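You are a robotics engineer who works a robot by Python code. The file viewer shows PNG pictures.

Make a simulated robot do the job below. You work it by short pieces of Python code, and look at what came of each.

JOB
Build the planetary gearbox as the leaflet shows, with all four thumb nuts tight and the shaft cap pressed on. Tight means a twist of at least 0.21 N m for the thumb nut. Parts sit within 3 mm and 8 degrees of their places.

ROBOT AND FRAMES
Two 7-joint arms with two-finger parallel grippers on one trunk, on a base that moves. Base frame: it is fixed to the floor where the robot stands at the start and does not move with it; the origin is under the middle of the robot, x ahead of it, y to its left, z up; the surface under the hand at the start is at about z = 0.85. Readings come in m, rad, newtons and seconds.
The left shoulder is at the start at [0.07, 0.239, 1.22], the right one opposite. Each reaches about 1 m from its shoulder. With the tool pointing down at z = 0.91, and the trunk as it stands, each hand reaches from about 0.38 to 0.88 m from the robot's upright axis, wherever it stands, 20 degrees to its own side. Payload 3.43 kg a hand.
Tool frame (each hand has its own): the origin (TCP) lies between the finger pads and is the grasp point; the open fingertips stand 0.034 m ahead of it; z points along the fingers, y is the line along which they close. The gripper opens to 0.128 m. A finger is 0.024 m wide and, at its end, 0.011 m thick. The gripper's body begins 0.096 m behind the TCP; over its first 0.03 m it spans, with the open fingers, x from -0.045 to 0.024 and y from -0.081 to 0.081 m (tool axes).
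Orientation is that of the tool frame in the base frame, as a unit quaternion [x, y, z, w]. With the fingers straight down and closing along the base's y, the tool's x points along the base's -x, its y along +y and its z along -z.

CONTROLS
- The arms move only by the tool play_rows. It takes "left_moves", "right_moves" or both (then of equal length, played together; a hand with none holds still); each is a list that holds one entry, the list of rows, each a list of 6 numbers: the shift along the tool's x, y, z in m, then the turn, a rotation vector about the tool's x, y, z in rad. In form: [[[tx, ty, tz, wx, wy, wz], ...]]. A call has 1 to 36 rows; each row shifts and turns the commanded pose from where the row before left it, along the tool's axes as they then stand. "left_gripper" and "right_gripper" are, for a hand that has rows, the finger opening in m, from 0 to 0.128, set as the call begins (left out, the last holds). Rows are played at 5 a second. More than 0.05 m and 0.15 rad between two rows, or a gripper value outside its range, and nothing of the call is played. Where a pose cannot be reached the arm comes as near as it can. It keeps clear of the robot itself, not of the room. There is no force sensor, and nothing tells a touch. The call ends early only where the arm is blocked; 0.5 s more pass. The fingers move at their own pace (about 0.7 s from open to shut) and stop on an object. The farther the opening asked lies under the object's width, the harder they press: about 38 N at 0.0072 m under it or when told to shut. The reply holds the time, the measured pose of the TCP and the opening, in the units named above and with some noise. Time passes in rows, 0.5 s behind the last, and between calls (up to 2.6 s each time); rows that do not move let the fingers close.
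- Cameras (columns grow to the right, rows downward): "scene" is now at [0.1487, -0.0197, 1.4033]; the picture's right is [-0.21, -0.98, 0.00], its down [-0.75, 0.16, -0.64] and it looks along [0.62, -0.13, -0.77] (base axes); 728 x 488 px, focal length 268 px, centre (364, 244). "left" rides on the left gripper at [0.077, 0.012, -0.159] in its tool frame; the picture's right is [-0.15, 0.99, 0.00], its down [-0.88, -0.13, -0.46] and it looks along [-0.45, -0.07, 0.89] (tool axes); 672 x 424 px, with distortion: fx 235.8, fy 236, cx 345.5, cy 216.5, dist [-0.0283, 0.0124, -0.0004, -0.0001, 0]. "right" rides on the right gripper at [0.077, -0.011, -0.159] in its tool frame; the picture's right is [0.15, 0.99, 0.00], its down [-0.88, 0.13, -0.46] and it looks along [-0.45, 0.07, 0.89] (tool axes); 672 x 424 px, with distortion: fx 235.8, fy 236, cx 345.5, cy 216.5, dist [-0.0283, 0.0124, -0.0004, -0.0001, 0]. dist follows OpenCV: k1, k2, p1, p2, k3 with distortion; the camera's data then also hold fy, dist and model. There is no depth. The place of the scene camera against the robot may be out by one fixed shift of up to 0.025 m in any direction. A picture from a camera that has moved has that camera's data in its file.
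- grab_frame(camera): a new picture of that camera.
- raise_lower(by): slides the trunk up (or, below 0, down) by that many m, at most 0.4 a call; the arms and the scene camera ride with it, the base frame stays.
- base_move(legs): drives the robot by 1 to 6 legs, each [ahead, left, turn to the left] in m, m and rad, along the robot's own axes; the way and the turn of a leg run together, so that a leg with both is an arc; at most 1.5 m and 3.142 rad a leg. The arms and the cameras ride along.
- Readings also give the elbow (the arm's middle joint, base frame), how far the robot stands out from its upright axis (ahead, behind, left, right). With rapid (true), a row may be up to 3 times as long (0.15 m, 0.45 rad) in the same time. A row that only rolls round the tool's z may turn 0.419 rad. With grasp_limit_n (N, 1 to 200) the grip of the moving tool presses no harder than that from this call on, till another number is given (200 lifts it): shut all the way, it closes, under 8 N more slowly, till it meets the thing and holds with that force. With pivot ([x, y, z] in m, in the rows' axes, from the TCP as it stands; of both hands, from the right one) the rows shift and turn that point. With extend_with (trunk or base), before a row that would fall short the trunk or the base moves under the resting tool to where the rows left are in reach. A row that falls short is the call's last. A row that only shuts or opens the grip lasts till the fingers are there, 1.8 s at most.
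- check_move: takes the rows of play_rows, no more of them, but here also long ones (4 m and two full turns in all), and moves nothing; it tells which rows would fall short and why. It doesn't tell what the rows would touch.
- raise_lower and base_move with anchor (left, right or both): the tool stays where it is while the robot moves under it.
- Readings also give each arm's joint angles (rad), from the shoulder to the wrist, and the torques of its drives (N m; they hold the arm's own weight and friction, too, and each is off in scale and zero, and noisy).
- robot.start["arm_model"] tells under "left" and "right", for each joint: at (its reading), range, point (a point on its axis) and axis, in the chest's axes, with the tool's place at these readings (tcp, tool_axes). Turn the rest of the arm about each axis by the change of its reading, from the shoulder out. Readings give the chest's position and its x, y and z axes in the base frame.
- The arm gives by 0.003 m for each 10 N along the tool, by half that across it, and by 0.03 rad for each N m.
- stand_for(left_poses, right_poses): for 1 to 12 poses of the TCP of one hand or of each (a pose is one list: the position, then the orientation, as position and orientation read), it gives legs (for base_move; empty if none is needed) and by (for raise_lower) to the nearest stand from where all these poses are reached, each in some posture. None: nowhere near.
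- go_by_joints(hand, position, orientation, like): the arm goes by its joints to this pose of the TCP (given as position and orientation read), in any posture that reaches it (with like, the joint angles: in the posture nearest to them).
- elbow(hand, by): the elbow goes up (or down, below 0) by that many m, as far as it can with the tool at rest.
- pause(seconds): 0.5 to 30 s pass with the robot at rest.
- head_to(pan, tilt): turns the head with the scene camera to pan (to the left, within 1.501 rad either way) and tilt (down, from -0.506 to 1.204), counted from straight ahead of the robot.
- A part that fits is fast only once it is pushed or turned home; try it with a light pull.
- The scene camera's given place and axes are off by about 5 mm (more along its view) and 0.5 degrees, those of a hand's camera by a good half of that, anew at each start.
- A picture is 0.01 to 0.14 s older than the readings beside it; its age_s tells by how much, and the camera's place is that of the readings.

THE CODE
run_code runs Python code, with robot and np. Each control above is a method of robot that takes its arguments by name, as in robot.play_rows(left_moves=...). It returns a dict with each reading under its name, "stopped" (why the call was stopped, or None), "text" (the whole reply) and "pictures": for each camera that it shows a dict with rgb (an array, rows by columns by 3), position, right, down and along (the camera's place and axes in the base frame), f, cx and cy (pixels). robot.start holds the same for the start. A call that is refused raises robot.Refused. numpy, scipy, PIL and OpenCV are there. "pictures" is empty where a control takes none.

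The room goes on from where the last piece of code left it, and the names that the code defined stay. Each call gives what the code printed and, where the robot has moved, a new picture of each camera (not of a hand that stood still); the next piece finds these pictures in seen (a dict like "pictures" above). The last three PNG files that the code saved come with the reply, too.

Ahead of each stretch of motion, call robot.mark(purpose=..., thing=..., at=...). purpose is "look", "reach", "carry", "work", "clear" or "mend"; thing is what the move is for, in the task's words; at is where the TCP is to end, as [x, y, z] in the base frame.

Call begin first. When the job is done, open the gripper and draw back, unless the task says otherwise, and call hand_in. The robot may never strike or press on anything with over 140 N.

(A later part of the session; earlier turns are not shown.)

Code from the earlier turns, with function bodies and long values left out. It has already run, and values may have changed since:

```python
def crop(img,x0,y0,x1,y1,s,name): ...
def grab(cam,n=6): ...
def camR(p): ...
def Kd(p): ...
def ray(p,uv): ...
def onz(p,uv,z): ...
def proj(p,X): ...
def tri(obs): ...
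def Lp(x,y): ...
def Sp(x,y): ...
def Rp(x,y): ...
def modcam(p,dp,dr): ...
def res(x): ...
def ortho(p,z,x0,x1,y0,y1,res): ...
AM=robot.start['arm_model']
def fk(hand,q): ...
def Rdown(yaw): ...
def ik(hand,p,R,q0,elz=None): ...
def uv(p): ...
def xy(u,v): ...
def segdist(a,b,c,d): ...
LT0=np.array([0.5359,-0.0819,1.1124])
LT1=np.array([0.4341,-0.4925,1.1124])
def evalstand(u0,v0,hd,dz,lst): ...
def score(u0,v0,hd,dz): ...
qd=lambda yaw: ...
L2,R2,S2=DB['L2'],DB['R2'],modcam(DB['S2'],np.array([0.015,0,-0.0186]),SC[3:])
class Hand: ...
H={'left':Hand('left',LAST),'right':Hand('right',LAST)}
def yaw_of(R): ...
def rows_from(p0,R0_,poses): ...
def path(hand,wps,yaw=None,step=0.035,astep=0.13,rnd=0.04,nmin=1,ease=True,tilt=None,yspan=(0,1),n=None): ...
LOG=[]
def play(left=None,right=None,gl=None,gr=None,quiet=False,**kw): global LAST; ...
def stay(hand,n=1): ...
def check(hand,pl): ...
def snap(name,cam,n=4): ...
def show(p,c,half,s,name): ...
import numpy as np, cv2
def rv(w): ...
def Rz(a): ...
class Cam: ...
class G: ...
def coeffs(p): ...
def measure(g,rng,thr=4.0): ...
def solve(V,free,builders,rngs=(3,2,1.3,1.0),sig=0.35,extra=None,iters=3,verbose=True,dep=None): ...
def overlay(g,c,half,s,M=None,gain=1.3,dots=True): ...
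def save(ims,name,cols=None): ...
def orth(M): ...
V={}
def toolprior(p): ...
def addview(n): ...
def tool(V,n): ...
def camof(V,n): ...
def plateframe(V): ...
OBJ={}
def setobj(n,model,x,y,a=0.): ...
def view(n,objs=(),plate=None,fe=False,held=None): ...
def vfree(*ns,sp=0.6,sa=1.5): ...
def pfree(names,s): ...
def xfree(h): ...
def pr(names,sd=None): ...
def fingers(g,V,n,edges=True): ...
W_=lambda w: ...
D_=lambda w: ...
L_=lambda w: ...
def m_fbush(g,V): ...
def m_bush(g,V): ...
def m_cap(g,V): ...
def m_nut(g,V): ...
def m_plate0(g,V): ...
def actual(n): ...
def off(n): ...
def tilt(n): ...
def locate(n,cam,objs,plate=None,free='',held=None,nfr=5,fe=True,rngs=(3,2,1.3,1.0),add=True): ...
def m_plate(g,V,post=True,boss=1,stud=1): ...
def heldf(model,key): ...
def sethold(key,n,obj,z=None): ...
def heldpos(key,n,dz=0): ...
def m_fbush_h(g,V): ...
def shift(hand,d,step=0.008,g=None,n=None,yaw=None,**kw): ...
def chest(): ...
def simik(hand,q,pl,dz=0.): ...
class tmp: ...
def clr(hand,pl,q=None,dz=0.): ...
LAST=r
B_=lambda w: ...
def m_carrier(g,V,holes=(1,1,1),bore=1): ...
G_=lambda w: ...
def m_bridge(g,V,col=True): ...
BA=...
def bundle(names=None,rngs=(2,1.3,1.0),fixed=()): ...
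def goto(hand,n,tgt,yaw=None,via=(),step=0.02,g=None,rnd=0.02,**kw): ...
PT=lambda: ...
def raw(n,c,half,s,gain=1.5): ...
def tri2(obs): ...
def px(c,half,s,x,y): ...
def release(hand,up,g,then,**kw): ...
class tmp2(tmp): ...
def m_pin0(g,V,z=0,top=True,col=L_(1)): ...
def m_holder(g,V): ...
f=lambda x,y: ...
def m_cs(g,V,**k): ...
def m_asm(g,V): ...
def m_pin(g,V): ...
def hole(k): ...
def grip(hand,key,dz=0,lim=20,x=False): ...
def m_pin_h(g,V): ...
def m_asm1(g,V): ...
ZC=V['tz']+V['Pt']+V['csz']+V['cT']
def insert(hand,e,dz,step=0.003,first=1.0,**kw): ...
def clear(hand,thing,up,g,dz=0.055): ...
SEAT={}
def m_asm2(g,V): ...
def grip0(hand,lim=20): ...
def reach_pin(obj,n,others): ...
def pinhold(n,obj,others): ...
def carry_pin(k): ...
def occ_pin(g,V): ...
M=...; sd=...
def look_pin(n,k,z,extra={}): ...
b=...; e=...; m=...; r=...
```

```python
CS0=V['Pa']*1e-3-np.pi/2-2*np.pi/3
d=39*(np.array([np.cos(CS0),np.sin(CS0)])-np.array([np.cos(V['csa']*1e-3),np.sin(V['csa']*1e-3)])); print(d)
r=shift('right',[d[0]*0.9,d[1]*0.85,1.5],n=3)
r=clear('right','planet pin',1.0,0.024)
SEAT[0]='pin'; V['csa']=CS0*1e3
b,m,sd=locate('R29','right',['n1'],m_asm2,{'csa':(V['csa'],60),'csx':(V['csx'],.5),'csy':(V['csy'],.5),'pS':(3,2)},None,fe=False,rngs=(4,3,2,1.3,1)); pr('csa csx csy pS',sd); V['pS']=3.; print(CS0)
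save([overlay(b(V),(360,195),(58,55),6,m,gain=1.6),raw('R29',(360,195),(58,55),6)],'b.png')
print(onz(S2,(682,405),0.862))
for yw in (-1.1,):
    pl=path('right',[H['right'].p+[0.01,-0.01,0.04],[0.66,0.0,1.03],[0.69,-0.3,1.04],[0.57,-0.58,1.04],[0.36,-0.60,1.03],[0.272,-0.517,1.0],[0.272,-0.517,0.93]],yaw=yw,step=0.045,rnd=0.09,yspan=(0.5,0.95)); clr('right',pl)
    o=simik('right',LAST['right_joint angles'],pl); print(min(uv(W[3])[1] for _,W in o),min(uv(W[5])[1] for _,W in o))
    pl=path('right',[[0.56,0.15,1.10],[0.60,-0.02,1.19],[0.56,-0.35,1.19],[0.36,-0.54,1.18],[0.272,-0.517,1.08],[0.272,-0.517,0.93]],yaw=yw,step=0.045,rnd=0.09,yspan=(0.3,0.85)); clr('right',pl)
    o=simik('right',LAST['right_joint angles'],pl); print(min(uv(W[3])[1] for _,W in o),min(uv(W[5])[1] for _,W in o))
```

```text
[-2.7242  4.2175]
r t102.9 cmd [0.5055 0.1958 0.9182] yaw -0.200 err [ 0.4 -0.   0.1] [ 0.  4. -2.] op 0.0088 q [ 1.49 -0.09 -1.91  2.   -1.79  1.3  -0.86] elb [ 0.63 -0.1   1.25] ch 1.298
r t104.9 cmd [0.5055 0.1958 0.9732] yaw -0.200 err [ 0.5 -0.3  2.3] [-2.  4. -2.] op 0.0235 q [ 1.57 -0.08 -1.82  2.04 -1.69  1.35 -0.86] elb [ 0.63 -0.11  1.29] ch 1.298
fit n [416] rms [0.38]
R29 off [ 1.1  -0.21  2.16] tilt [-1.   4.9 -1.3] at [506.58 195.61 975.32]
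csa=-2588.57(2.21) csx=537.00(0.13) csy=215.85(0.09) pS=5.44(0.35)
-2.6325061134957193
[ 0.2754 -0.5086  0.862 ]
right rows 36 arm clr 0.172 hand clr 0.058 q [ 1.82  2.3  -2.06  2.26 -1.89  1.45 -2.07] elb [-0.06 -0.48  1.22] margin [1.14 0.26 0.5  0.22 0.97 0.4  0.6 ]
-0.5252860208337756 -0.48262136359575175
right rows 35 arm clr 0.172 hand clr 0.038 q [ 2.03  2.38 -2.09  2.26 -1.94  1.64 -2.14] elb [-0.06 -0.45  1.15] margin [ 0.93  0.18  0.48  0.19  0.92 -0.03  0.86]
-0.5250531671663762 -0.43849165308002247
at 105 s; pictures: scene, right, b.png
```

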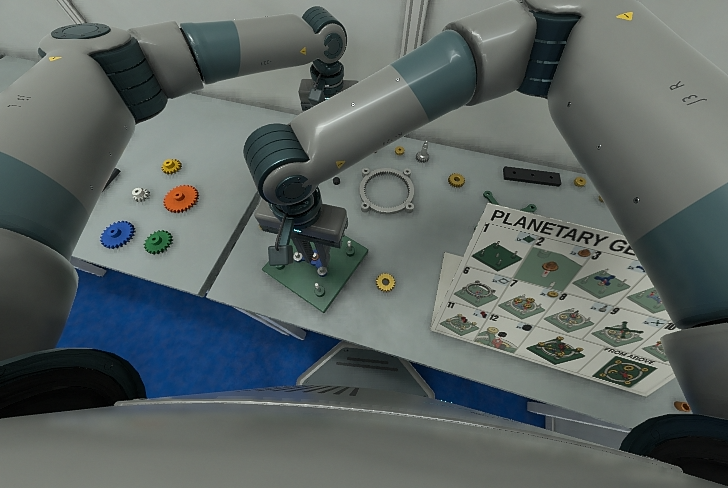

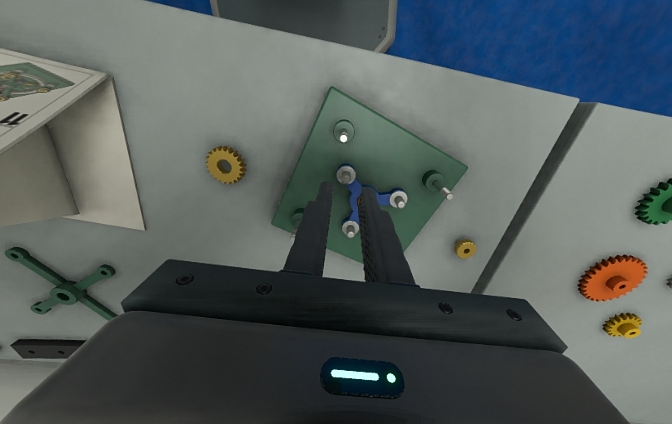

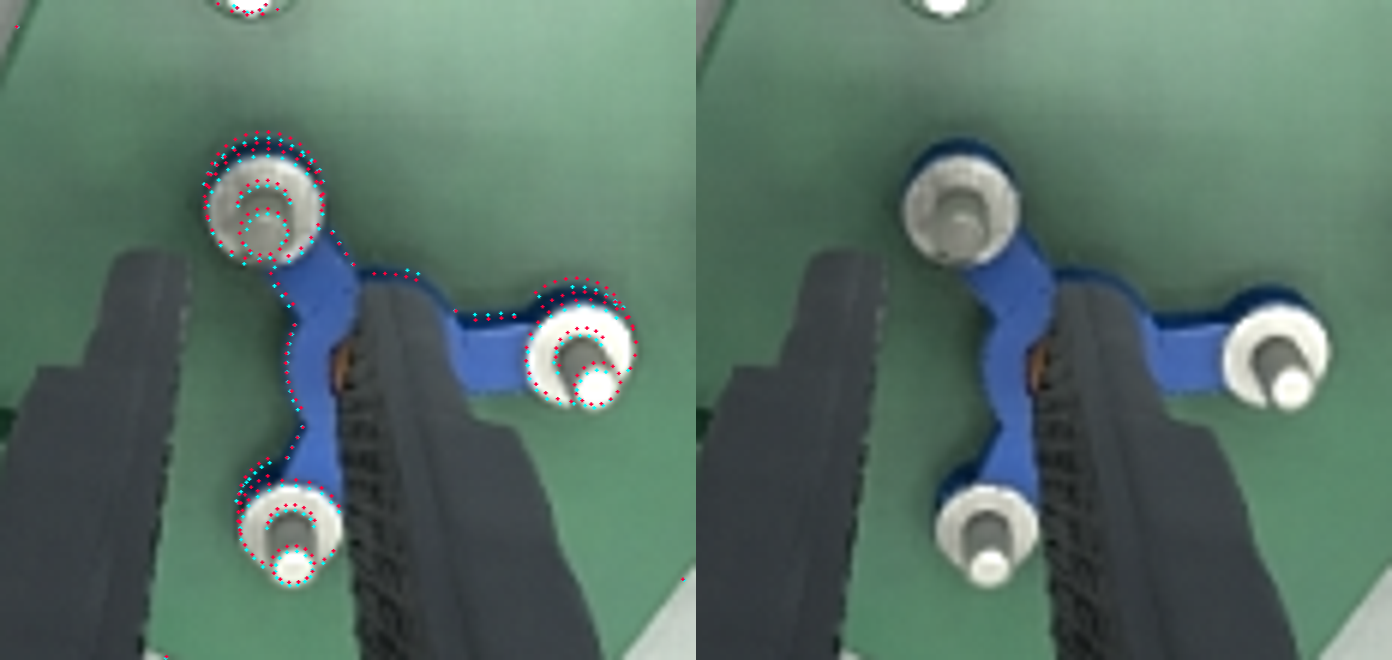

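```python
def m_cs(g,V,w=1):
    g.frame([V['csx'],V['csy'],V['tz']+V['Pt']+V['csz']],Rz(V['csa']*1e-3),'cs:'); T=V['cT']; o0,R0_=g.o,g.R
    a_h=np.arcsin(V['cw']/V['cR'])+.08; a_b=np.arcsin(V['cw']/V['cb'])+.12; wb=(.4*w,'blue') if w else 0
    g.cyl(0,0,V['cR'],0,T,top=0,bot=0,sil=0)
    for k in range(3):
        g.frame(o0,R0_@Rz(k*2*np.pi/3),'cs:')
        g.cyl(39,0,V['cb'],0,T,top=0,bot=0,sil=0); g.box(V['cR']-3,31,-V['cw'],V['cw'],0,T)
        g.circ(0,0,T,V['cR'],10,wb,a0=a_h,a1=2*np.pi/3-a_h,nm='hub'); g.seg([V['cR'],-V['cw'],T],[28,-V['cw'],T],4,wb); g.seg([28,V['cw'],T],[V['cR'],V['cw'],T],4,wb)
for k in range(3): V['q%dx'%k]=V['q%dy'%k]=0.
def pinpos(V,k):
    a=V['csa']*1e-3+k*2*np.pi/3; return np.array([V['csx']+39*np.cos(a)+V['q%dx'%k],V['csy']+39*np.sin(a)+V['q%dy'%k],V['tz']+V['Pt']+V['csz']+V['cT']+V['pS']])
def m_asm2(g,V):
    m_plate(g,V); m_cs(g,V)
    for k,what in SEAT.items():
        g.frame(pinpos(V,k),None,'pin%d:'%k)
        g.cyl(0,0,V['pR'],-3,0,top=L_(1),bot=0,sil=0,n=28,nm='c')
        if what=='pin': g.cyl(0,0,V['pr'],0,V['pL'],top=0,bot=D_(.3),sil=0,n=16,nm='s'); g.circ(0,0,V['pL'],V['pt'],14,L_(.3),nm='top')
        else: g.cyl(0,0,V['pr'],0,V['pL'],top=0,bot=0,sil=0); g.cyl(0,0,V['buR'],0,V['buH'],top=W_(.7),bot=W_(.4),sil=W_(.4),nm='bu')
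V.update(csx=538.5,csy=216.)
b=view('R29',['n1'],m_asm2,False)
sd,M=solve(V,{**vfree('R29',sp=.8,sa=1.8),'csa':(V['csa'],30),'csx':(V['csx'],.5),'csy':(V['csy'],.5),'pL':(15.3,1)},[b],rngs=(2,1.5,1.0)); pr('csa csx csy pL',sd); print(off('R29')*1e3)
save([overlay(b(V),(360,195),(58,55),6,M[0],gain=1.6)],'a.png')
LB0=np.array([0.3895,-0.0451,0.852]); LB1=LB0+(LT1-LT0)
LEAF=np.array([LB0+(LT0-LB0)*s+(LT1-LT0)*t for s in np.linspace(0,1,31) for t in np.linspace(0,1,43)])
from scipy.spatial import cKDTree
LTREE=cKDTree(LEAF)
def spheres(p,R,W=None,op=0.04):
    S=[(p+R@[0,0,z],0.047,'wr') for z in (-0.15,-0.18,-0.21)]+[(p+R@[0,0,-0.236],0.062,'wrist')]
    S+=[(p+R@[x,y,z],0.012,'body') for x in (-0.033,0.012) for y in np.linspace(-0.069,0.069,7) for z in (-0.108,-0.128,-0.148)]
    S+=[(p+R@[0.088,0,-0.175],0.035,'cam')]
    S+=[(p+R@[0,s*(op/2+0.008),z],0.015,'fing') for s in (-1,1) for z in np.linspace(0.02,-0.09,7)]
    if W is not None:
        for i,j,rr in ((1,2,.065),(2,3,.06),(3,4,.058),(4,5,.046)): S+=[(W[i]+(W[j]-W[i])*t,rr,'arm%d'%i) for t in np.linspace(0,1,7)]
    return np.array([s[0] for s in S]),np.array([s[1] for s in S]),[s[2] for s in S]
def clr(hand,pl,q=None,dz=0.,op=0.04,other=None):
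    o=simik(hand,LAST[hand+'_joint angles'] if q is None else q,pl,dz); rg=np.array(AM[hand]['range']); best={}
    oh='left' if hand=='right' else 'right'
    oo=simik(oh,LAST[oh+'_joint angles'],other if other else stay(oh),dz); ol=other if other else stay(oh)
    for i,((p,R,_),(qq,W)) in enumerate(zip(pl,o)):
        C,rr,nm=spheres(p,R,W,op); j=min(i,len(ol)-1); C2,r2,nm2=spheres(ol[j][0],ol[j][1],oo[j][1])
        U=np.array([uv(c) for c in C]); dd=np.linalg.norm(C[:,None]-C2[None],axis=2)-r2[None]
        for key,d in (('leaf',LTREE.query(C)[0]-rr),('wall',0.95-U[:,0]-rr),('rwall',U[:,1]+0.645-rr),('other',dd.min(1)-rr)):
            k=d.argmin()
            if key not in best or d[k]<best[key][0]: best[key]=(round(float(d[k]),3),nm[k],i)
    mg=np.min([np.minimum(q-rg[:,0],rg[:,1]-q) for q,_ in o[1:] or o],0)
    print(hand,'rows',len(pl),best,'q',np.round(o[-1][0],2),'margin',np.round(mg,2)); return o[-1][0]
b3p=np.array([0.274,-0.512])
pl=path('right',[H['right'].p+[0.01,-0.01,0.04],[0.67,0.0,1.03],[0.69,-0.3,1.03],[0.58,-0.60,1.03],[0.36,-0.64,1.03],[*b3p,1.0],[*b3p,0.93]],yaw=-1.1,step=0.047,rnd=0.09,yspan=(0.6,0.92)); clr('right',pl)
print(uv((0.36,-0.64)),uv((0.58,-0.6)))
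```

```text
fit n [391] rms [0.28]
csa=-2591.27(1.85) csx=538.24(0.09) csy=215.87(0.08) pL=14.82(0.42)
[ 1.0855 -0.215   2.1705]
right rows 36 {'leaf': (0.026, 'fing', 35), 'wall': (0.154, 'wrist', 16), 'rwall': (0.044, 'body', 26), 'other': (0.083, 'body', 7)} q [ 1.81  2.29 -2.07  2.27 -1.9   1.44 -2.05] margin [1.15 0.27 0.5  0.21 0.96 0.41 0.38]
[ 0.5013 -0.5366] [ 0.7056 -0.4456]
at 105 s; pictures: a.png
```

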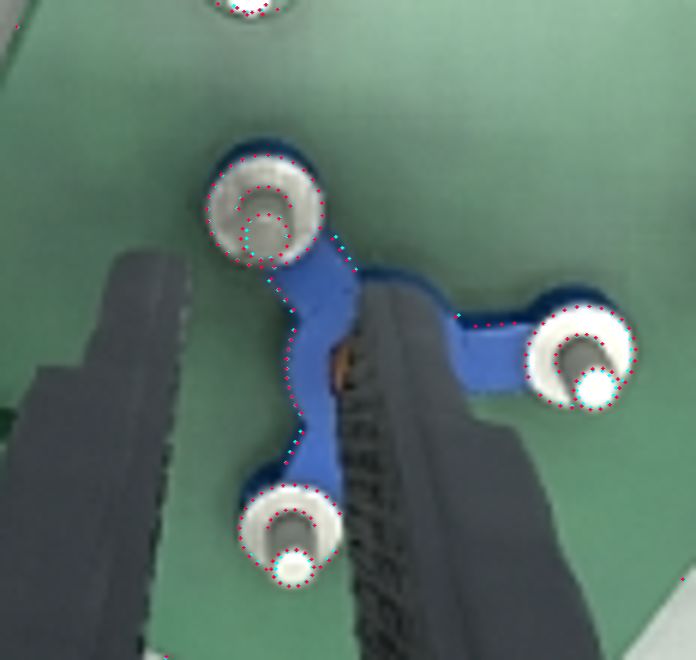

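```python
plr=path('right',[H['right'].p+[0.01,-0.01,0.04],[0.67,0.0,1.03],[0.69,-0.3,1.03],[0.58,-0.60,1.03],[0.35,-0.635,1.03],[0.27,-0.52,1.0],[*b3p,0.93]],yaw=-1.35,step=0.048,rnd=0.09,yspan=(0.66,0.96)); clr('right',plr,op=0.032); clr('right',plr[:-3],op=0.032)
print(max(np.linalg.norm(np.diff([s[0] for s in plr],axis=0),axis=1)),np.abs(np.diff([s[2] for s in plr])).max())
BA['L14']=view('L14',['b1','b2','cap','n2'],None,True); solve(V,vfree('L14'),[BA['L14']]); print(off('L14')*1e3)
o=off('L14'); pll=stay('left',len(plr)-6)+path('left',[np.array([V['b1x'],V['b1y'],888.])*1e-3-o],n=6)
check('right',plr)
```

```text
right rows 39 {'leaf': (0.033, 'fing', 38), 'wall': (0.154, 'wrist', 18), 'rwall': (0.044, 'body', 29), 'other': (0.083, 'body', 8)} q [ 1.83  2.3  -2.07  2.27 -1.9   1.45 -1.81] margin [1.14 0.26 0.49 0.22 0.96 0.4  0.23]
right rows 36 {'leaf': (0.041, 'fing', 35), 'wall': (0.154, 'wrist', 18), 'rwall': (0.044, 'body', 29), 'other': (0.083, 'body', 8)} q [ 1.81  2.31 -1.98  2.29 -1.84  1.51 -1.82] margin [1.16 0.26 0.59 0.22 1.02 0.4  0.23]
0.041239076476719344 0.12264374343607598
fit n [319] rms [0.3]
[-2.2423 -0.4931  1.3276]
every row is in reach
at 105 s; pictures: scene
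```

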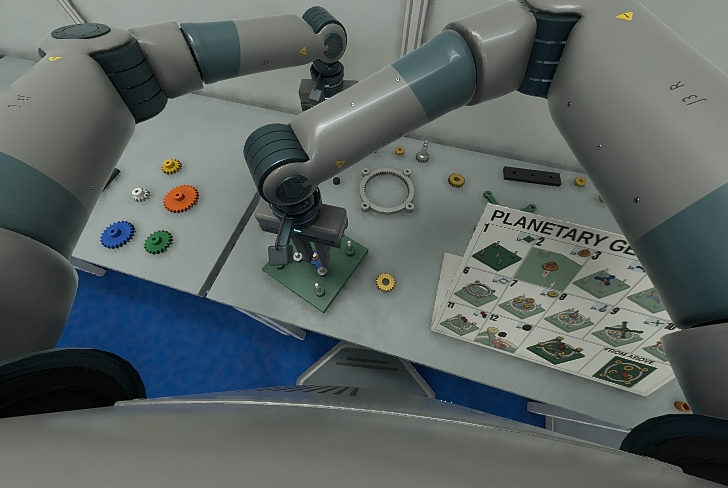

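```python
b,m,sd=locate('L15','left',['b1','b2','cap','n2'],None,pfree('b1x b1y',.5)); pr('b1x b1y'); print((m['tags'].astype('U2')=='b1').sum())
if (m['tags'].astype('U2')=='b1').sum()>40:
    plr=path('right',[H['right'].p+[0.01,-0.01,0.04],[0.67,0.0,1.03],[0.69,-0.3,1.03],[0.58,-0.60,1.03],[0.35,-0.635,1.03],[0.27,-0.52,1.0],[*b3p,0.93]],yaw=-1.35,n=36,rnd=0.09,yspan=(0.66,0.96))
    o=off('L15'); pll=stay('left',30)+path('left',[np.array([V['b1x'],V['b1y'],888.])*1e-3-o],n=6)
    robot.mark(purpose='reach',thing='planet bushes',at=[V['b1x']*1e-3,V['b1y']*1e-3,0.888])
    r=play(left=pll,right=plr,gr=0.032)
    b,m,sd=locate('L16','left',['b1','b2','cap','n2'],None,pfree('b1x b1y',.5)); sethold('hb','L16','b1')
    snap('R30','right',6); addview('R30')
    save([overlay(b(V),(345,195),(35,30),10,m,gain=1.7),raw('R30',(345,185),(35,30),10)],'a.png')
```

```text
fit n [321] rms [0.28]
L15 off [-2.13  1.87  0.6 ] tilt [-1.6  3.7 -2.1] at [857.57 193.87 935.6 ]
b1x=857.86 b1y=191.33
61
l t113.3 cmd [0.86   0.1895 0.8874] yaw 0.000 err [-1.4 -0.2  1.1] [ 4.  4. -4.] op 0.0343 q [ 1.32  0.38 -1.62  1.24 -1.75  1.37 -2.21] elb [0.63 0.44 1.2 ] ch 1.300
r t113.3 cmd [ 0.274 -0.512  0.93 ] yaw -1.350 err [-1.7 -0.8  0.2] [-1. -2.  0.] op 0.0318 q [ 1.83  2.3  -2.07  2.28 -1.91  1.46 -1.8 ] elb [-0.07 -0.48  1.21] ch 1.300
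fit n [309] rms [0.28]
L16 off [-1.57 -0.08  0.81] tilt [ 2.5  2.9 -2. ] at [858.41 189.38 888.21]
hb [ 0.3819  1.8645 38.3496]
at 113 s; pictures: scene, right, left, a.png
```

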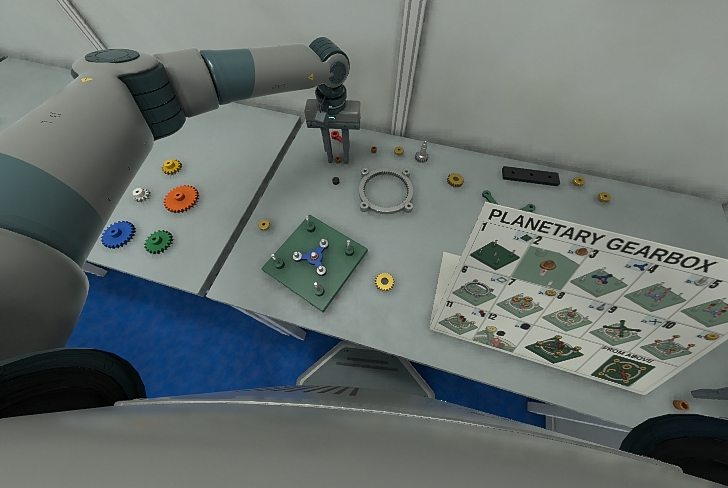

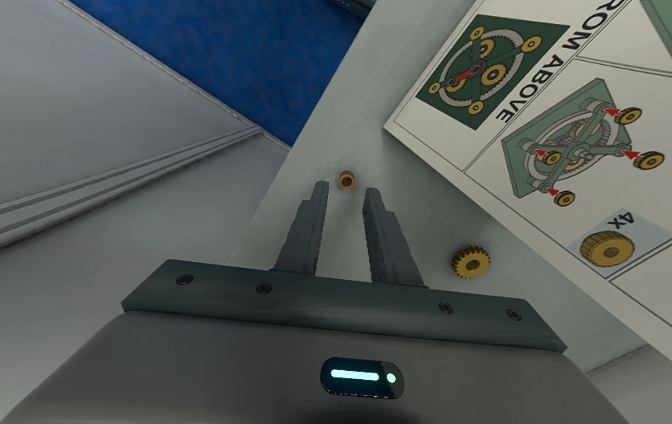

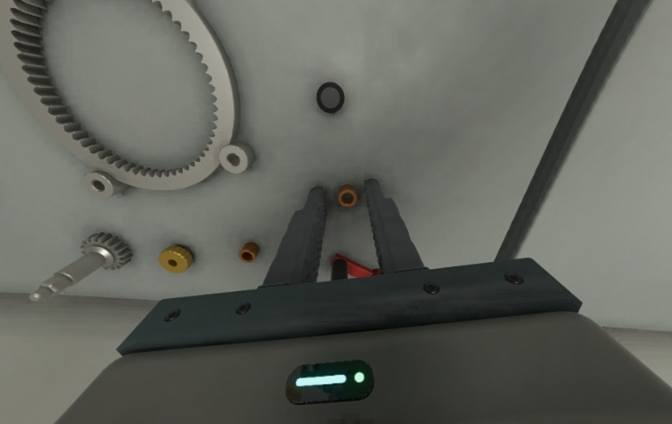

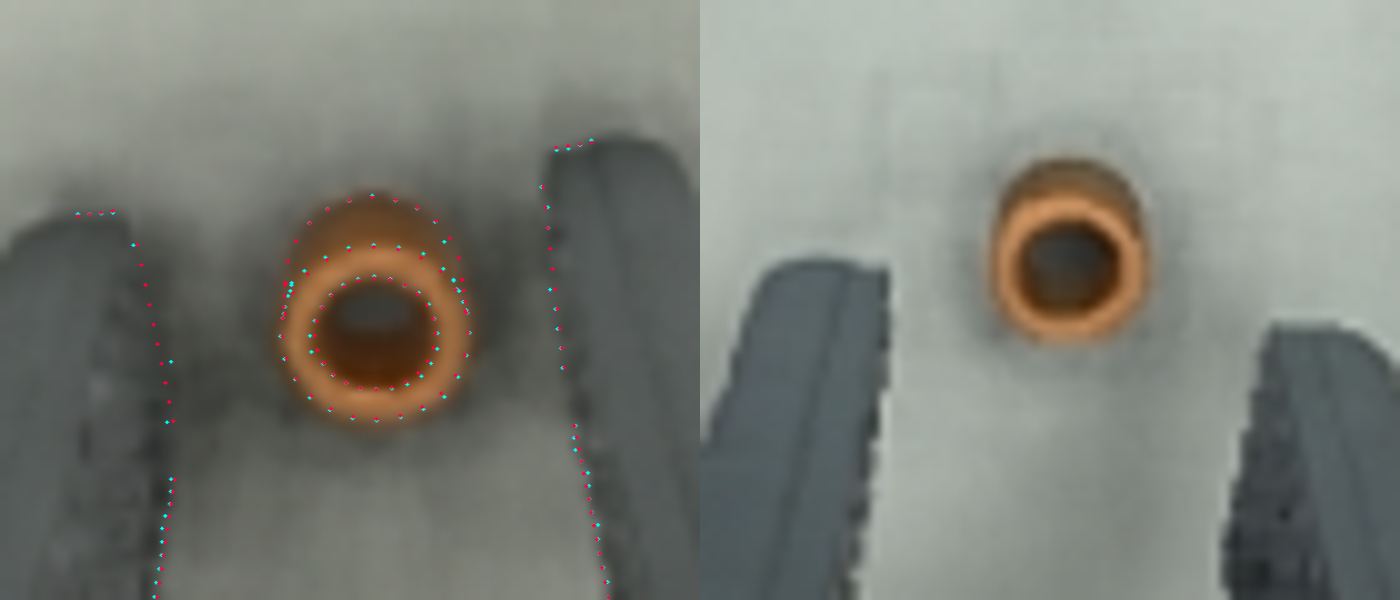

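```python
def leafview(n,s0,s1,t0,t1,res=0.15,gain=1.5):
    c=camof(V,n); e1=(LT1-LT0)*1e3; e2=(LB0-LT0)*1e3; l1,l2=np.linalg.norm(e1),np.linalg.norm(e2)
    T,S=np.meshgrid(np.arange(t0*l1,t1*l1,res),np.arange(s0*l2,s1*l2,res))
    X=LT0*1e3+T[...,None]*e1/l1+S[...,None]*e2/l2; u=c.proj(X).reshape(T.shape+(2,)).astype(np.float32)
    return np.clip(cv2.remap(np.asarray(c.p['rgb'],np.float32),u[...,0],u[...,1],cv2.INTER_CUBIC)*gain,0,255).astype(np.uint8)
save(leafview('R30',0.38,1.0,0.7,1.0,0.19),'b.png')
def m_bush_h(g,V):
    g.cyl(0,0,V['buR'],0,V['buH'],hole=V['bui'],top=W_(.7),bot=W_(.7),sil=0,hw=(.7,'nwarm'),n=32)
def occ_bush(g,V): g.cyl(0,0,V['buR']+1.2,-1,V['buH']+1,top=0,bot=0,sil=0)
r=grip0('left'); V['hby']=0.
b,m,sd=locate('L17','left',['b2','cap','n2'],None,pfree('hbx',1),heldf(m_bush_h,'hb'),fe=False); V['hbz']=actual('L17')[0][2]-V['tz']
sd,M=solve(V,pfree('hbx hby',1),[b]); pr('hbx hby hbz',sd)
OFFP={'left':np.array([-1.8,0.2,1.7]),'right':np.array([-0.7,1.0,2.0])}
def carry_to(hand,key,tgt,thing,yaw=None,via=(),lift=0.10,zc=0.995,gap=3.5,yspan=(0.1,0.8),op=0.02,slow=0.012,**kw):
    """carry the held part so that its origin ends gap above tgt [mm]"""
    yw=H[hand].yaw if yaw is None else yaw
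    t=(np.array(tgt)+[0,0,gap]-Rdown(yw)@[V[key+'x'],V[key+'y'],V[key+'z']]-OFFP[hand])*1e-3
    robot.mark(purpose='carry',thing=thing,at=list(t)); cur=H[hand].p.copy()
    pl=path(hand,[cur+[0,0,lift]]+list(via)+[[t[0],t[1],max(zc,t[2]+0.05)],t+[0,0,slow]],yaw=yaw,step=0.045,rnd=0.05,yspan=yspan,**kw)
    with tmp2(hand,pl[-1]): pl+=path(hand,[t],n=2,ease=False)
    clr(hand,pl,op=op); return pl
def look_bush(n,hand,key,k):
    b,m,sd=locate(n,hand,['n1'],m_asm2,{'csa':(V['csa'],30),'csx':(V['csx'],.3),'csy':(V['csy'],.3)},heldf(occ_bush,key),fe=False,rngs=(2.5,1.5,1.2,1))
    e=pinpos(V,k)-heldpos(key,n); print('err',e,'csa %.1f'%V['csa'],'cs %.2f %.2f'%(V['csx']-V['Px'],V['csy']-V['Py'])); return e,b,m
if 0.012<r['left_opening']<0.017:
    r=play(left=carry_to('left','hb',pinpos(V,1)+[0,0,15],'planet bush',gap=4))
    e,b,m=look_bush('L18','left','hb',1)
    save([raw('L18',(345,195),(35,30),10,2.2),overlay(b(V),(345,160),(70,60),5,m,gain=1.6)],'a.png')
```

```text
l t114.5 cmd [0.86   0.1895 0.8874] yaw 0.000 err [-1.6 -0.1  1.2] [ 2.  4. -4.] op 0.0149 q [ 1.32  0.38 -1.62  1.24 -1.74  1.37 -2.21] elb [0.64 0.44 1.2 ] ch 1.300
fit n [244] rms [0.28]
L17 off [-1.91  0.1   1.03] tilt [ 1.7  4.3 -2.1] at [858.08 189.56 888.43]
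fit n [241] rms [0.28]
hbx=0.21(0.08) hby=0.14(0.10) hbz=38.56
left rows 14 {'leaf': (0.198, 'body', 10), 'wall': (0.097, 'wrist', 0), 'rwall': (0.89, 'body', 10), 'other': (0.349, 'arm1', 13)} q [ 1.31  0.63 -1.68  2.28 -1.9   1.51 -1.42] margin [1.52 0.79 0.89 0.21 0.96 0.46 0.79]
l t117.8 cmd [0.5745 0.1969 0.9374] yaw 0.000 err [-0.3  0.5  0.8] [ 0.  2. -2.] op 0.0149 q [ 1.29  0.64 -1.65  2.29 -1.9   1.54 -1.42] elb [0.59 0.53 1.2 ] ch 1.299
fit n [445] rms [0.32]
L18 off [-1.09  0.    1.72] tilt [-1.6  2.9 -0.9] at [573.45 196.93 939.15]
err [ -0.4994   0.2664 -19.0244] csa -2589.8 cs -0.71 -0.02
at 118 s; pictures: scene, left, b.png, a.png
```

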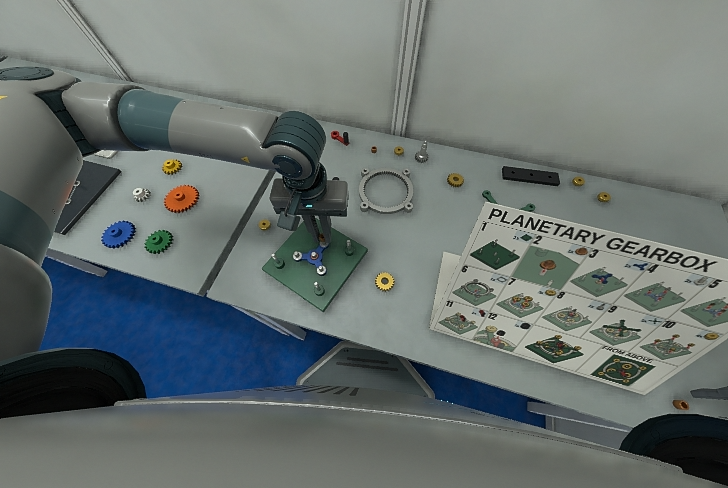

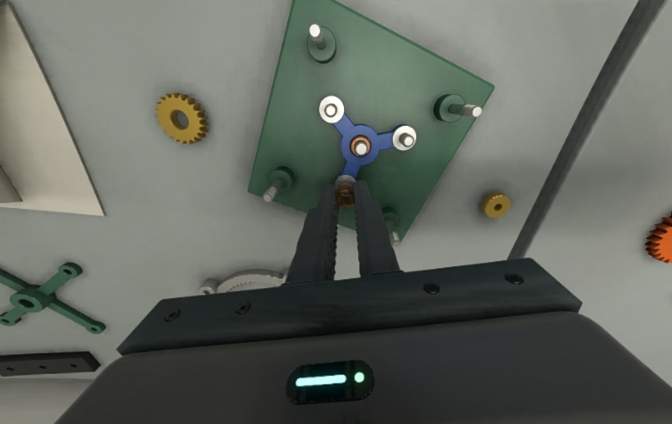

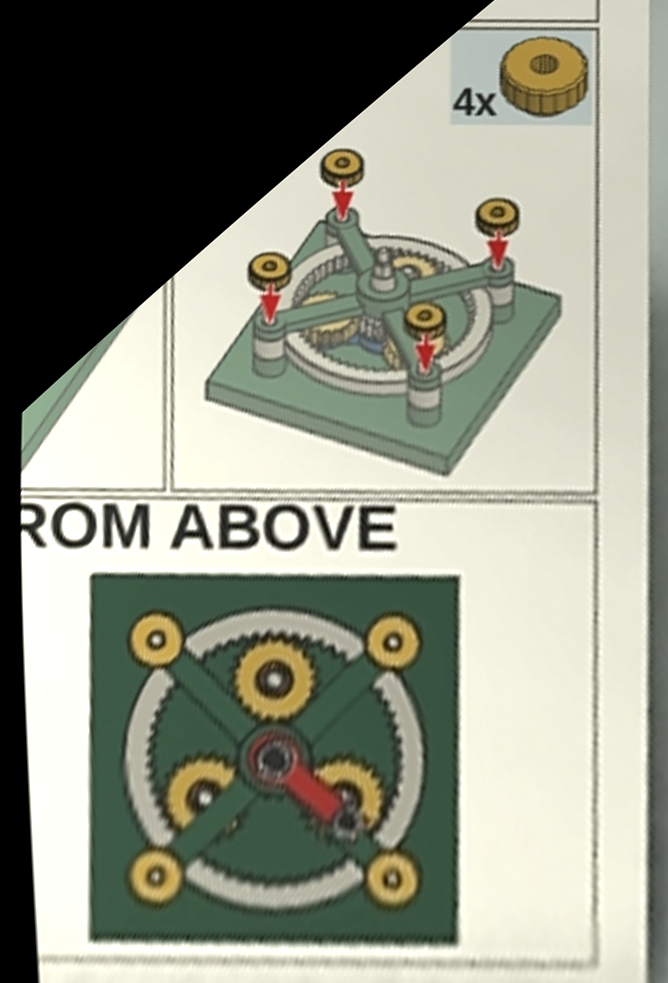

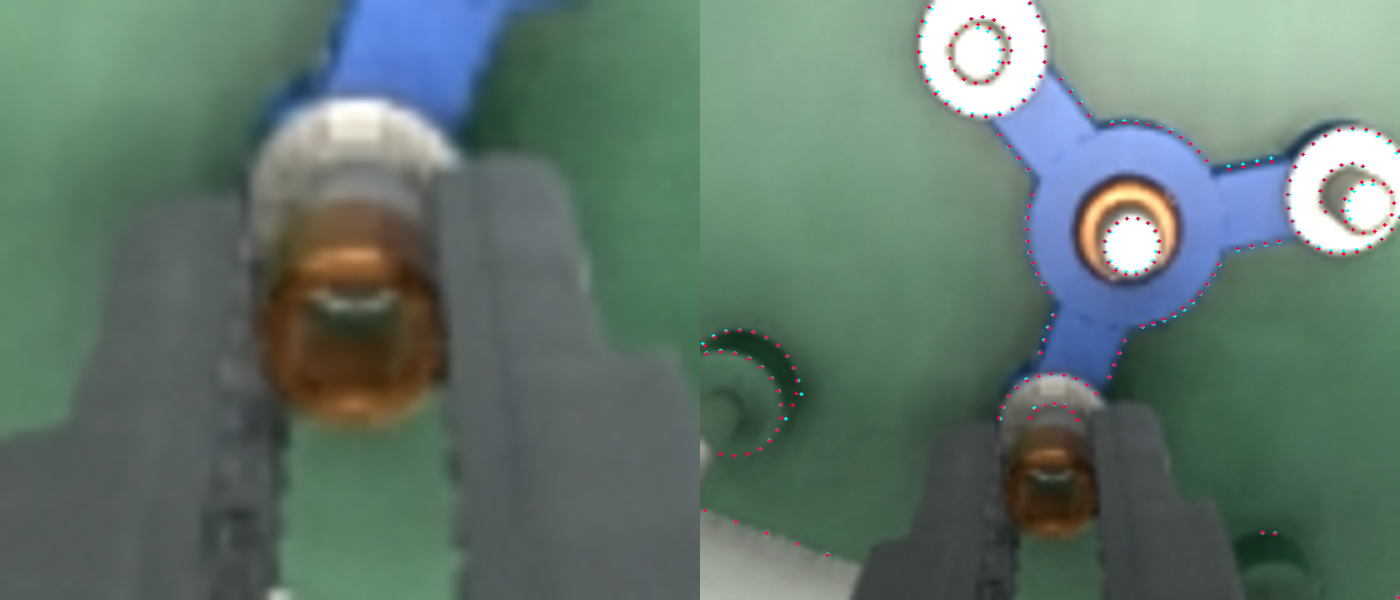

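```python
def put_bush(hand,key,k,e,names,gainxy=0.7):
    robot.mark(purpose='work',thing='planet bush on its pin',at=list((pinpos(V,k)+[0,0,V[key+'z']])*1e-3))
    r=insert(hand,e*gainxy,-e[2]-9.5,first=1.0)
    z0=off(names[0])[2]*1e3
    e,b,m=look_bush(names[1],hand,key,k); lag=off(names[1])[2]*1e3-z0
    if lag<1.2 and e[2]>-10.8:
        r=shift(hand,[0,0,e[2]-1.8],step=0.005)
        e,b,m=look_bush(names[2],hand,key,k)
        save([raw(names[1],(345,195),(35,30),8,2.2),raw(names[2],(345,195),(35,30),8,2.2)],'a.png')
    else: print('LAG',lag); save([raw(names[1],(345,195),(35,30),10,2.2)],'a.png')
    return e
e=put_bush('left','hb',1,e,['L18','L19','L20'])
```

```text
l t118.9 cmd [0.5742 0.1971 0.9279] yaw 0.000 err [-1.2 -1.2  0.6] [ 0.  2. -2.] op 0.0149 q [ 1.27  0.63 -1.66  2.29 -1.93  1.53 -1.42] elb [0.59 0.54 1.19] ch 1.299
fit n [430] rms [0.31]
L19 off [-2.14 -0.23  1.27] tilt [-1.5  2.7 -0.6] at [572.04 196.89 929.16]
err [ 0.4707 -0.189  -9.0412] csa -2604.7 cs -0.86 -0.01
l t119.9 cmd [0.5742 0.1971 0.9171] yaw 0.000 err [-0.2  1.2  1.1] [ 0.  2. -2.] op 0.0149 q [ 1.26  0.63 -1.67  2.27 -1.95  1.52 -1.43] elb [0.59 0.54 1.19] ch 1.299
fit n [431] rms [0.35]
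L20 off [-0.91  0.13  2.54] tilt [-1.8  1.9 -0.4] at [573.28 197.25 919.6 ]
err [ 0.2889 -0.356   0.5245] csa -2597.4 cs 0.09 -0.07
at 120 s; pictures: scene, left, a.png
```

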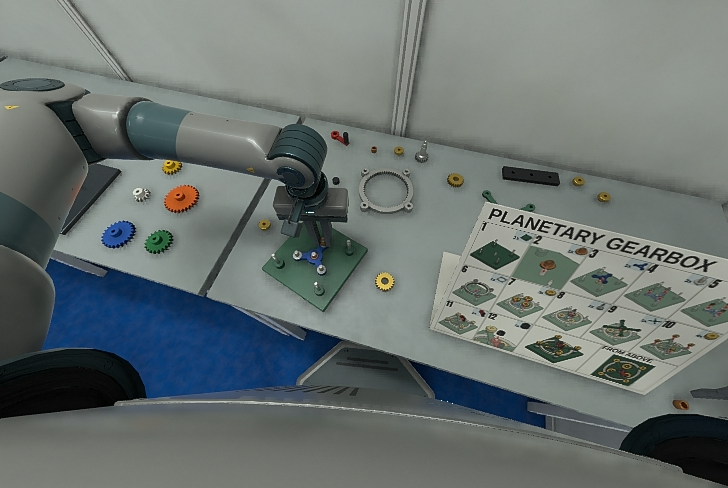

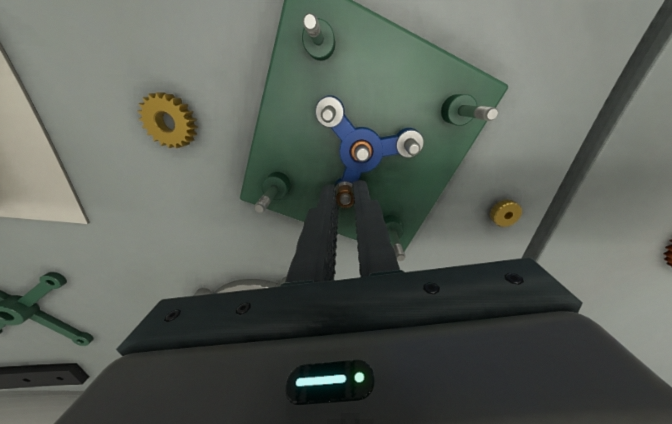

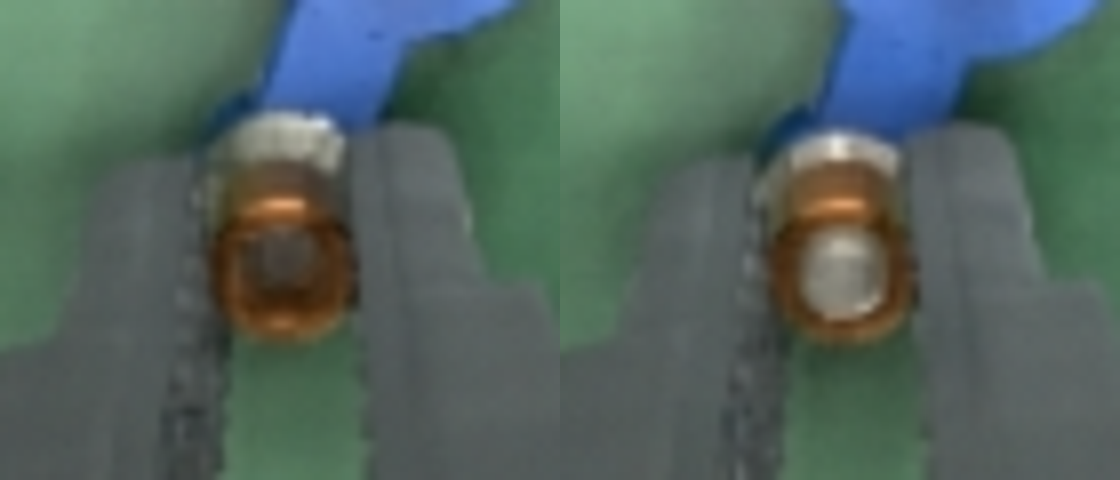

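```python
def look_asm(n,hand,model=None,extra={}):
    b,m,sd=locate(n,hand,['n1'] if 'n1' in OBJ else [],model or m_asm2,{'csa':(V['csa'],60),'csx':(V['csx'],.4),'csy':(V['csy'],.4),**extra},None,fe=False,rngs=(4,3,2,1.3,1)); pr(['csa','csx','csy']+list(extra),sd); return b,m
r=clear('left','planet bush',2.0,0.03); SEAT[1]='bush'
b,m=look_asm('L21','left'); save([overlay(b(V),(355,160),(58,55),5,m,gain=1.6),raw('L21',(355,160),(58,55),5)],'b.png')
def reach(hand,tgt,thing,yaw=None,via=(),g=None,up=0.035,zc=0.99,slow=0.026,yspan=(0.1,0.75),dry=False,offs=None,**kw):
    t=(np.array(tgt,float)-(OFFP[hand] if offs is None else offs))*1e-3; cur=H[hand].p.copy()
    pl=path(hand,[cur+[0,0,up]]+list(via)+[[t[0],t[1],max(zc,t[2]+0.07)],t+[0,0,slow]],yaw=yaw,step=0.045,rnd=0.055,yspan=yspan,**kw)
    with tmp2(hand,pl[-1]): pl+=path(hand,[t],step=0.01,ease=False)
    clr(hand,pl,op=g or H[hand].g)
    if dry: return pl
    robot.mark(purpose='reach',thing=thing,at=list(t)); return play(**{hand:pl,'g'+hand[0]:g})
r=reach('left',[V['b2x'],V['b2y'],888.3],'planet bush',g=0.032,yaw=-0.1,offs=np.array([-1.8,0,1.]))
b,m,sd=locate('L22','left',['b2','cap','n2'],None,pfree('b2x b2y',.7)); sethold('hb','L22','b2')
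save([overlay(b(V),(345,195),(35,30),10,m,gain=1.7)],'a.png')
```

```text
l t121.5 cmd [0.5742 0.1971 0.9721] yaw 0.000 err [-2.   0.7  0.6] [ 2.  2. -2.] op 0.0298 q [ 1.36  0.64 -1.62  2.33 -1.81  1.56 -1.4 ] elb [0.6  0.54 1.22] ch 1.298
fit n [498] rms [0.35]
L21 off [-1.73  1.25  0.15] tilt [-0.3 -0.1 -0.5] at [572.45 198.37 972.21]
csa=-2614.05(1.46) csx=538.83(0.06) csy=216.21(0.06)
left rows 16 {'leaf': (0.196, 'body', 2), 'wall': (0.03, 'wrist', 15), 'rwall': (0.862, 'body', 10), 'other': (0.349, 'arm1', 15)} q [ 1.33  0.05 -1.59  0.74 -1.71  1.37 -2.48] margin [1.51 0.45 0.97 0.22 1.13 0.43 0.52]
l t125.2 cmd [0.9046 0.0875 0.8873] yaw -0.100 err [-2.2  0.6 -0.2] [ 2.  2. -2.] op 0.0316 q [ 1.33  0.08 -1.6   0.81 -1.72  1.37 -2.44] elb [0.65 0.31 1.2 ] ch 1.300
fit n [194] rms [0.33]
L22 off [-1.09 -1.18 -0.  ] tilt [ 1.2  2.1 -0.4] at [903.52  86.31 887.3 ]
hb [ 0.8527  0.6561 37.4312]
at 125 s; pictures: scene, left, b.png, a.png
```

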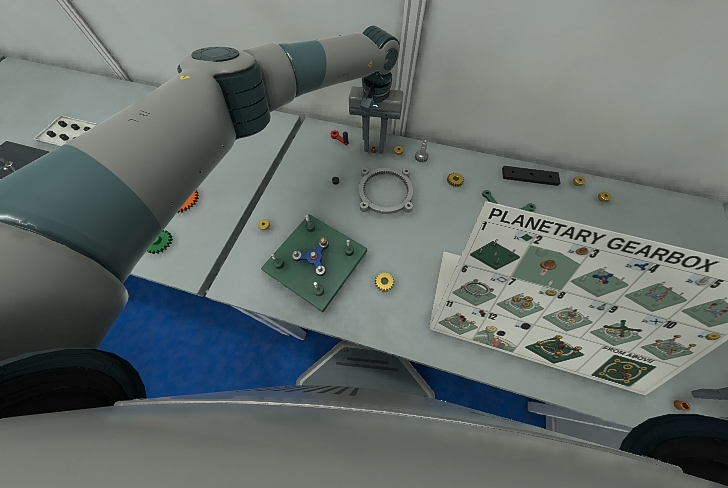

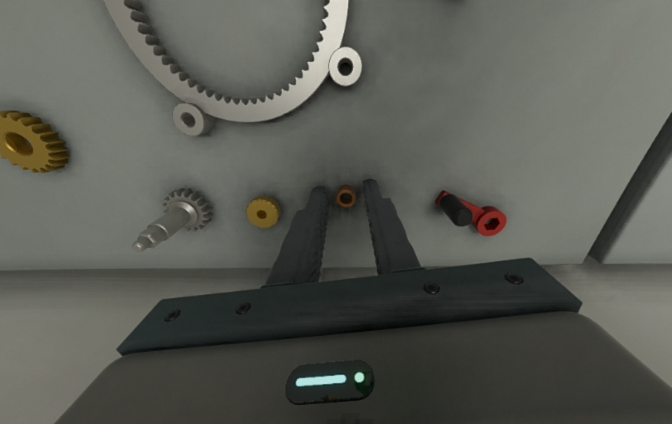

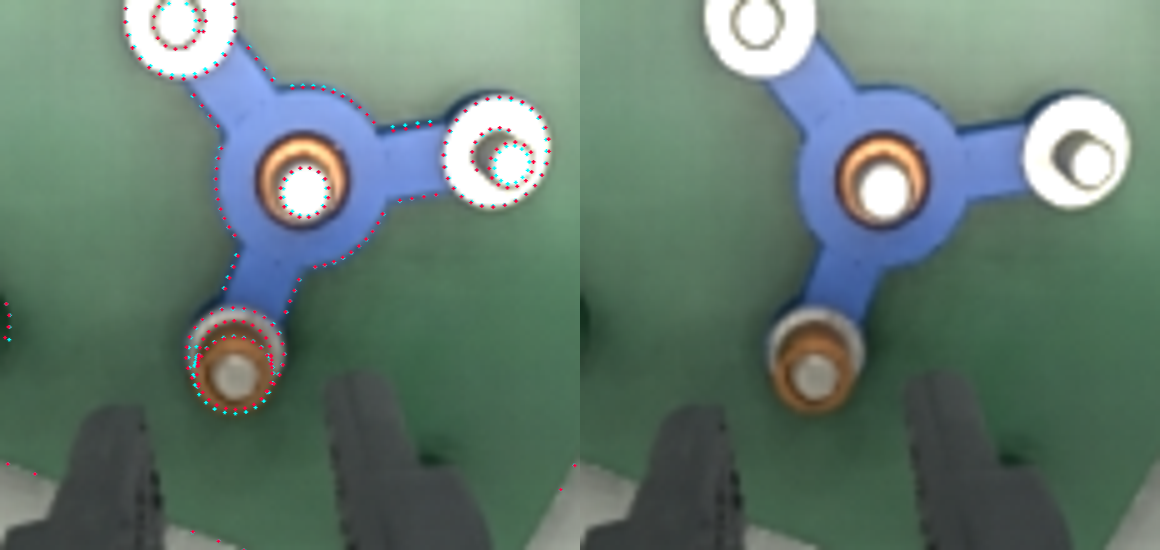

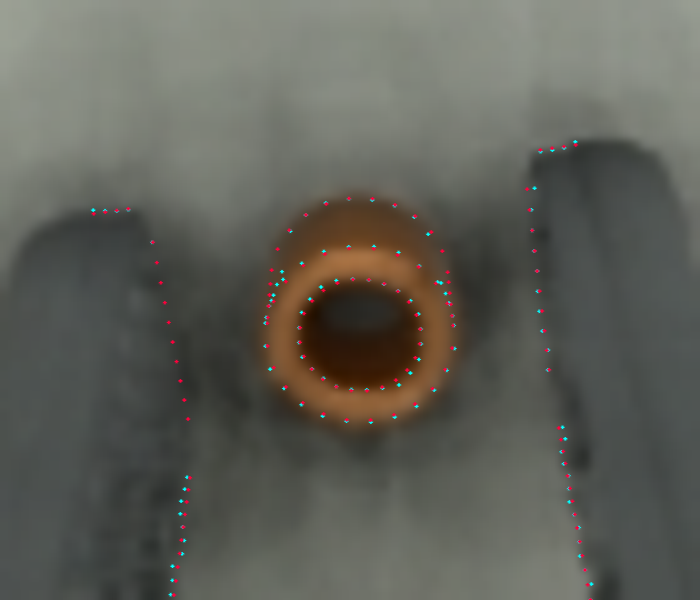

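```python
r=grip0('left'); V['hby']=0.
b,m,sd=locate('L23','left',['n2'],None,pfree('hbx hby',1),heldf(m_bush_h,'hb'),fe=False); pr('hbx hby hbz',sd)
OFFP['left']=np.array([-1.5,0.1,1.5])
if 0.012<r['left_opening']<0.017:
    r=play(left=carry_to('left','hb',pinpos(V,2)+[0,0,15],'planet bush',gap=3.5,yaw=0.0))
    e,b,m=look_bush('L24','left','hb',2)
    save([raw('L24',(345,195),(35,30),10,2.2),overlay(b(V),(320,180),(70,60),5,m,gain=1.6)],'b.png')
    if np.hypot(*e[:2])<1.0: e=put_bush('left','hb',2,e,['L24','L25','L26'],gainxy=0.5)
```

```text
l t126.6 cmd [0.9046 0.0875 0.8873] yaw -0.100 err [-1.7  0.6 -0.7] [ 4.  2. -0.] op 0.0148 q [ 1.33  0.07 -1.6   0.8  -1.72  1.38 -2.44] elb [0.65 0.3  1.2 ] ch 1.300
fit n [123] rms [0.31]
L23 off [-1.39 -0.26  0.3 ] tilt [3.4 3.4 1.1] at [903.21  87.23 887.6 ]
hbx=0.59(0.08) hby=0.16(0.09) hbz=37.43
left rows 17 {'leaf': (0.228, 'body', 9), 'wall': (0.03, 'wrist', 1), 'rwall': (0.862, 'body', 0), 'other': (0.349, 'arm1', 16)} q [ 1.28  0.8  -1.68  2.42 -1.95  1.51 -1.45] margin [1.52 0.48 0.88 0.06 0.91 0.45 0.56]
l t130.8 cmd [0.5408 0.2549 0.936 ] yaw 0.000 err [-2.   1.5  1.1] [ 4. -0. -4.] op 0.0148 q [ 1.27  0.79 -1.68  2.44 -1.95  1.53 -1.43] elb [0.56 0.59 1.2 ] ch 1.298
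fit n [416] rms [0.33]
L24 off [-1.83  0.23  1.31] tilt [ 3.1  1.6 -1.5] at [538.94 255.18 937.3 ]
err [  0.2534  -0.1669 -18.3077] csa -2615.6 cs -0.39 0.45
l t132.0 cmd [0.5409 0.2549 0.9272] yaw 0.000 err [-2.2  1.  -0.3] [ 4. -0. -4.] op 0.0148 q [ 1.25  0.79 -1.68  2.42 -1.97  1.52 -1.44] elb [0.55 0.59 1.19] ch 1.298
fit n [403] rms [0.35]
L25 off [-1.86 -0.07  1.01] tilt [ 3.3  1.6 -1.8] at [539.04 254.79 928.2 ]
err [ 0.0773  0.2896 -9.2073] csa -2614.0 cs -0.40 0.53
l t132.9 cmd [0.5409 0.2549 0.9162] yaw 0.000 err [-2.1 -1.   2.6] [ 4. -0. -4.] op 0.0148 q [ 1.24  0.79 -1.7   2.41 -2.    1.51 -1.44] elb [0.56 0.59 1.19] ch 1.298
fit n [402] rms [0.37]
L26 off [-2.36 -0.36  2.35] tilt [ 3.5  1.7 -2. ] at [538.54 254.51 918.53]
err [-0.3266  0.5776  0.4606] csa -2590.6 cs -0.40 0.55
at 133 s; pictures: scene, left, b.png, a.png
```

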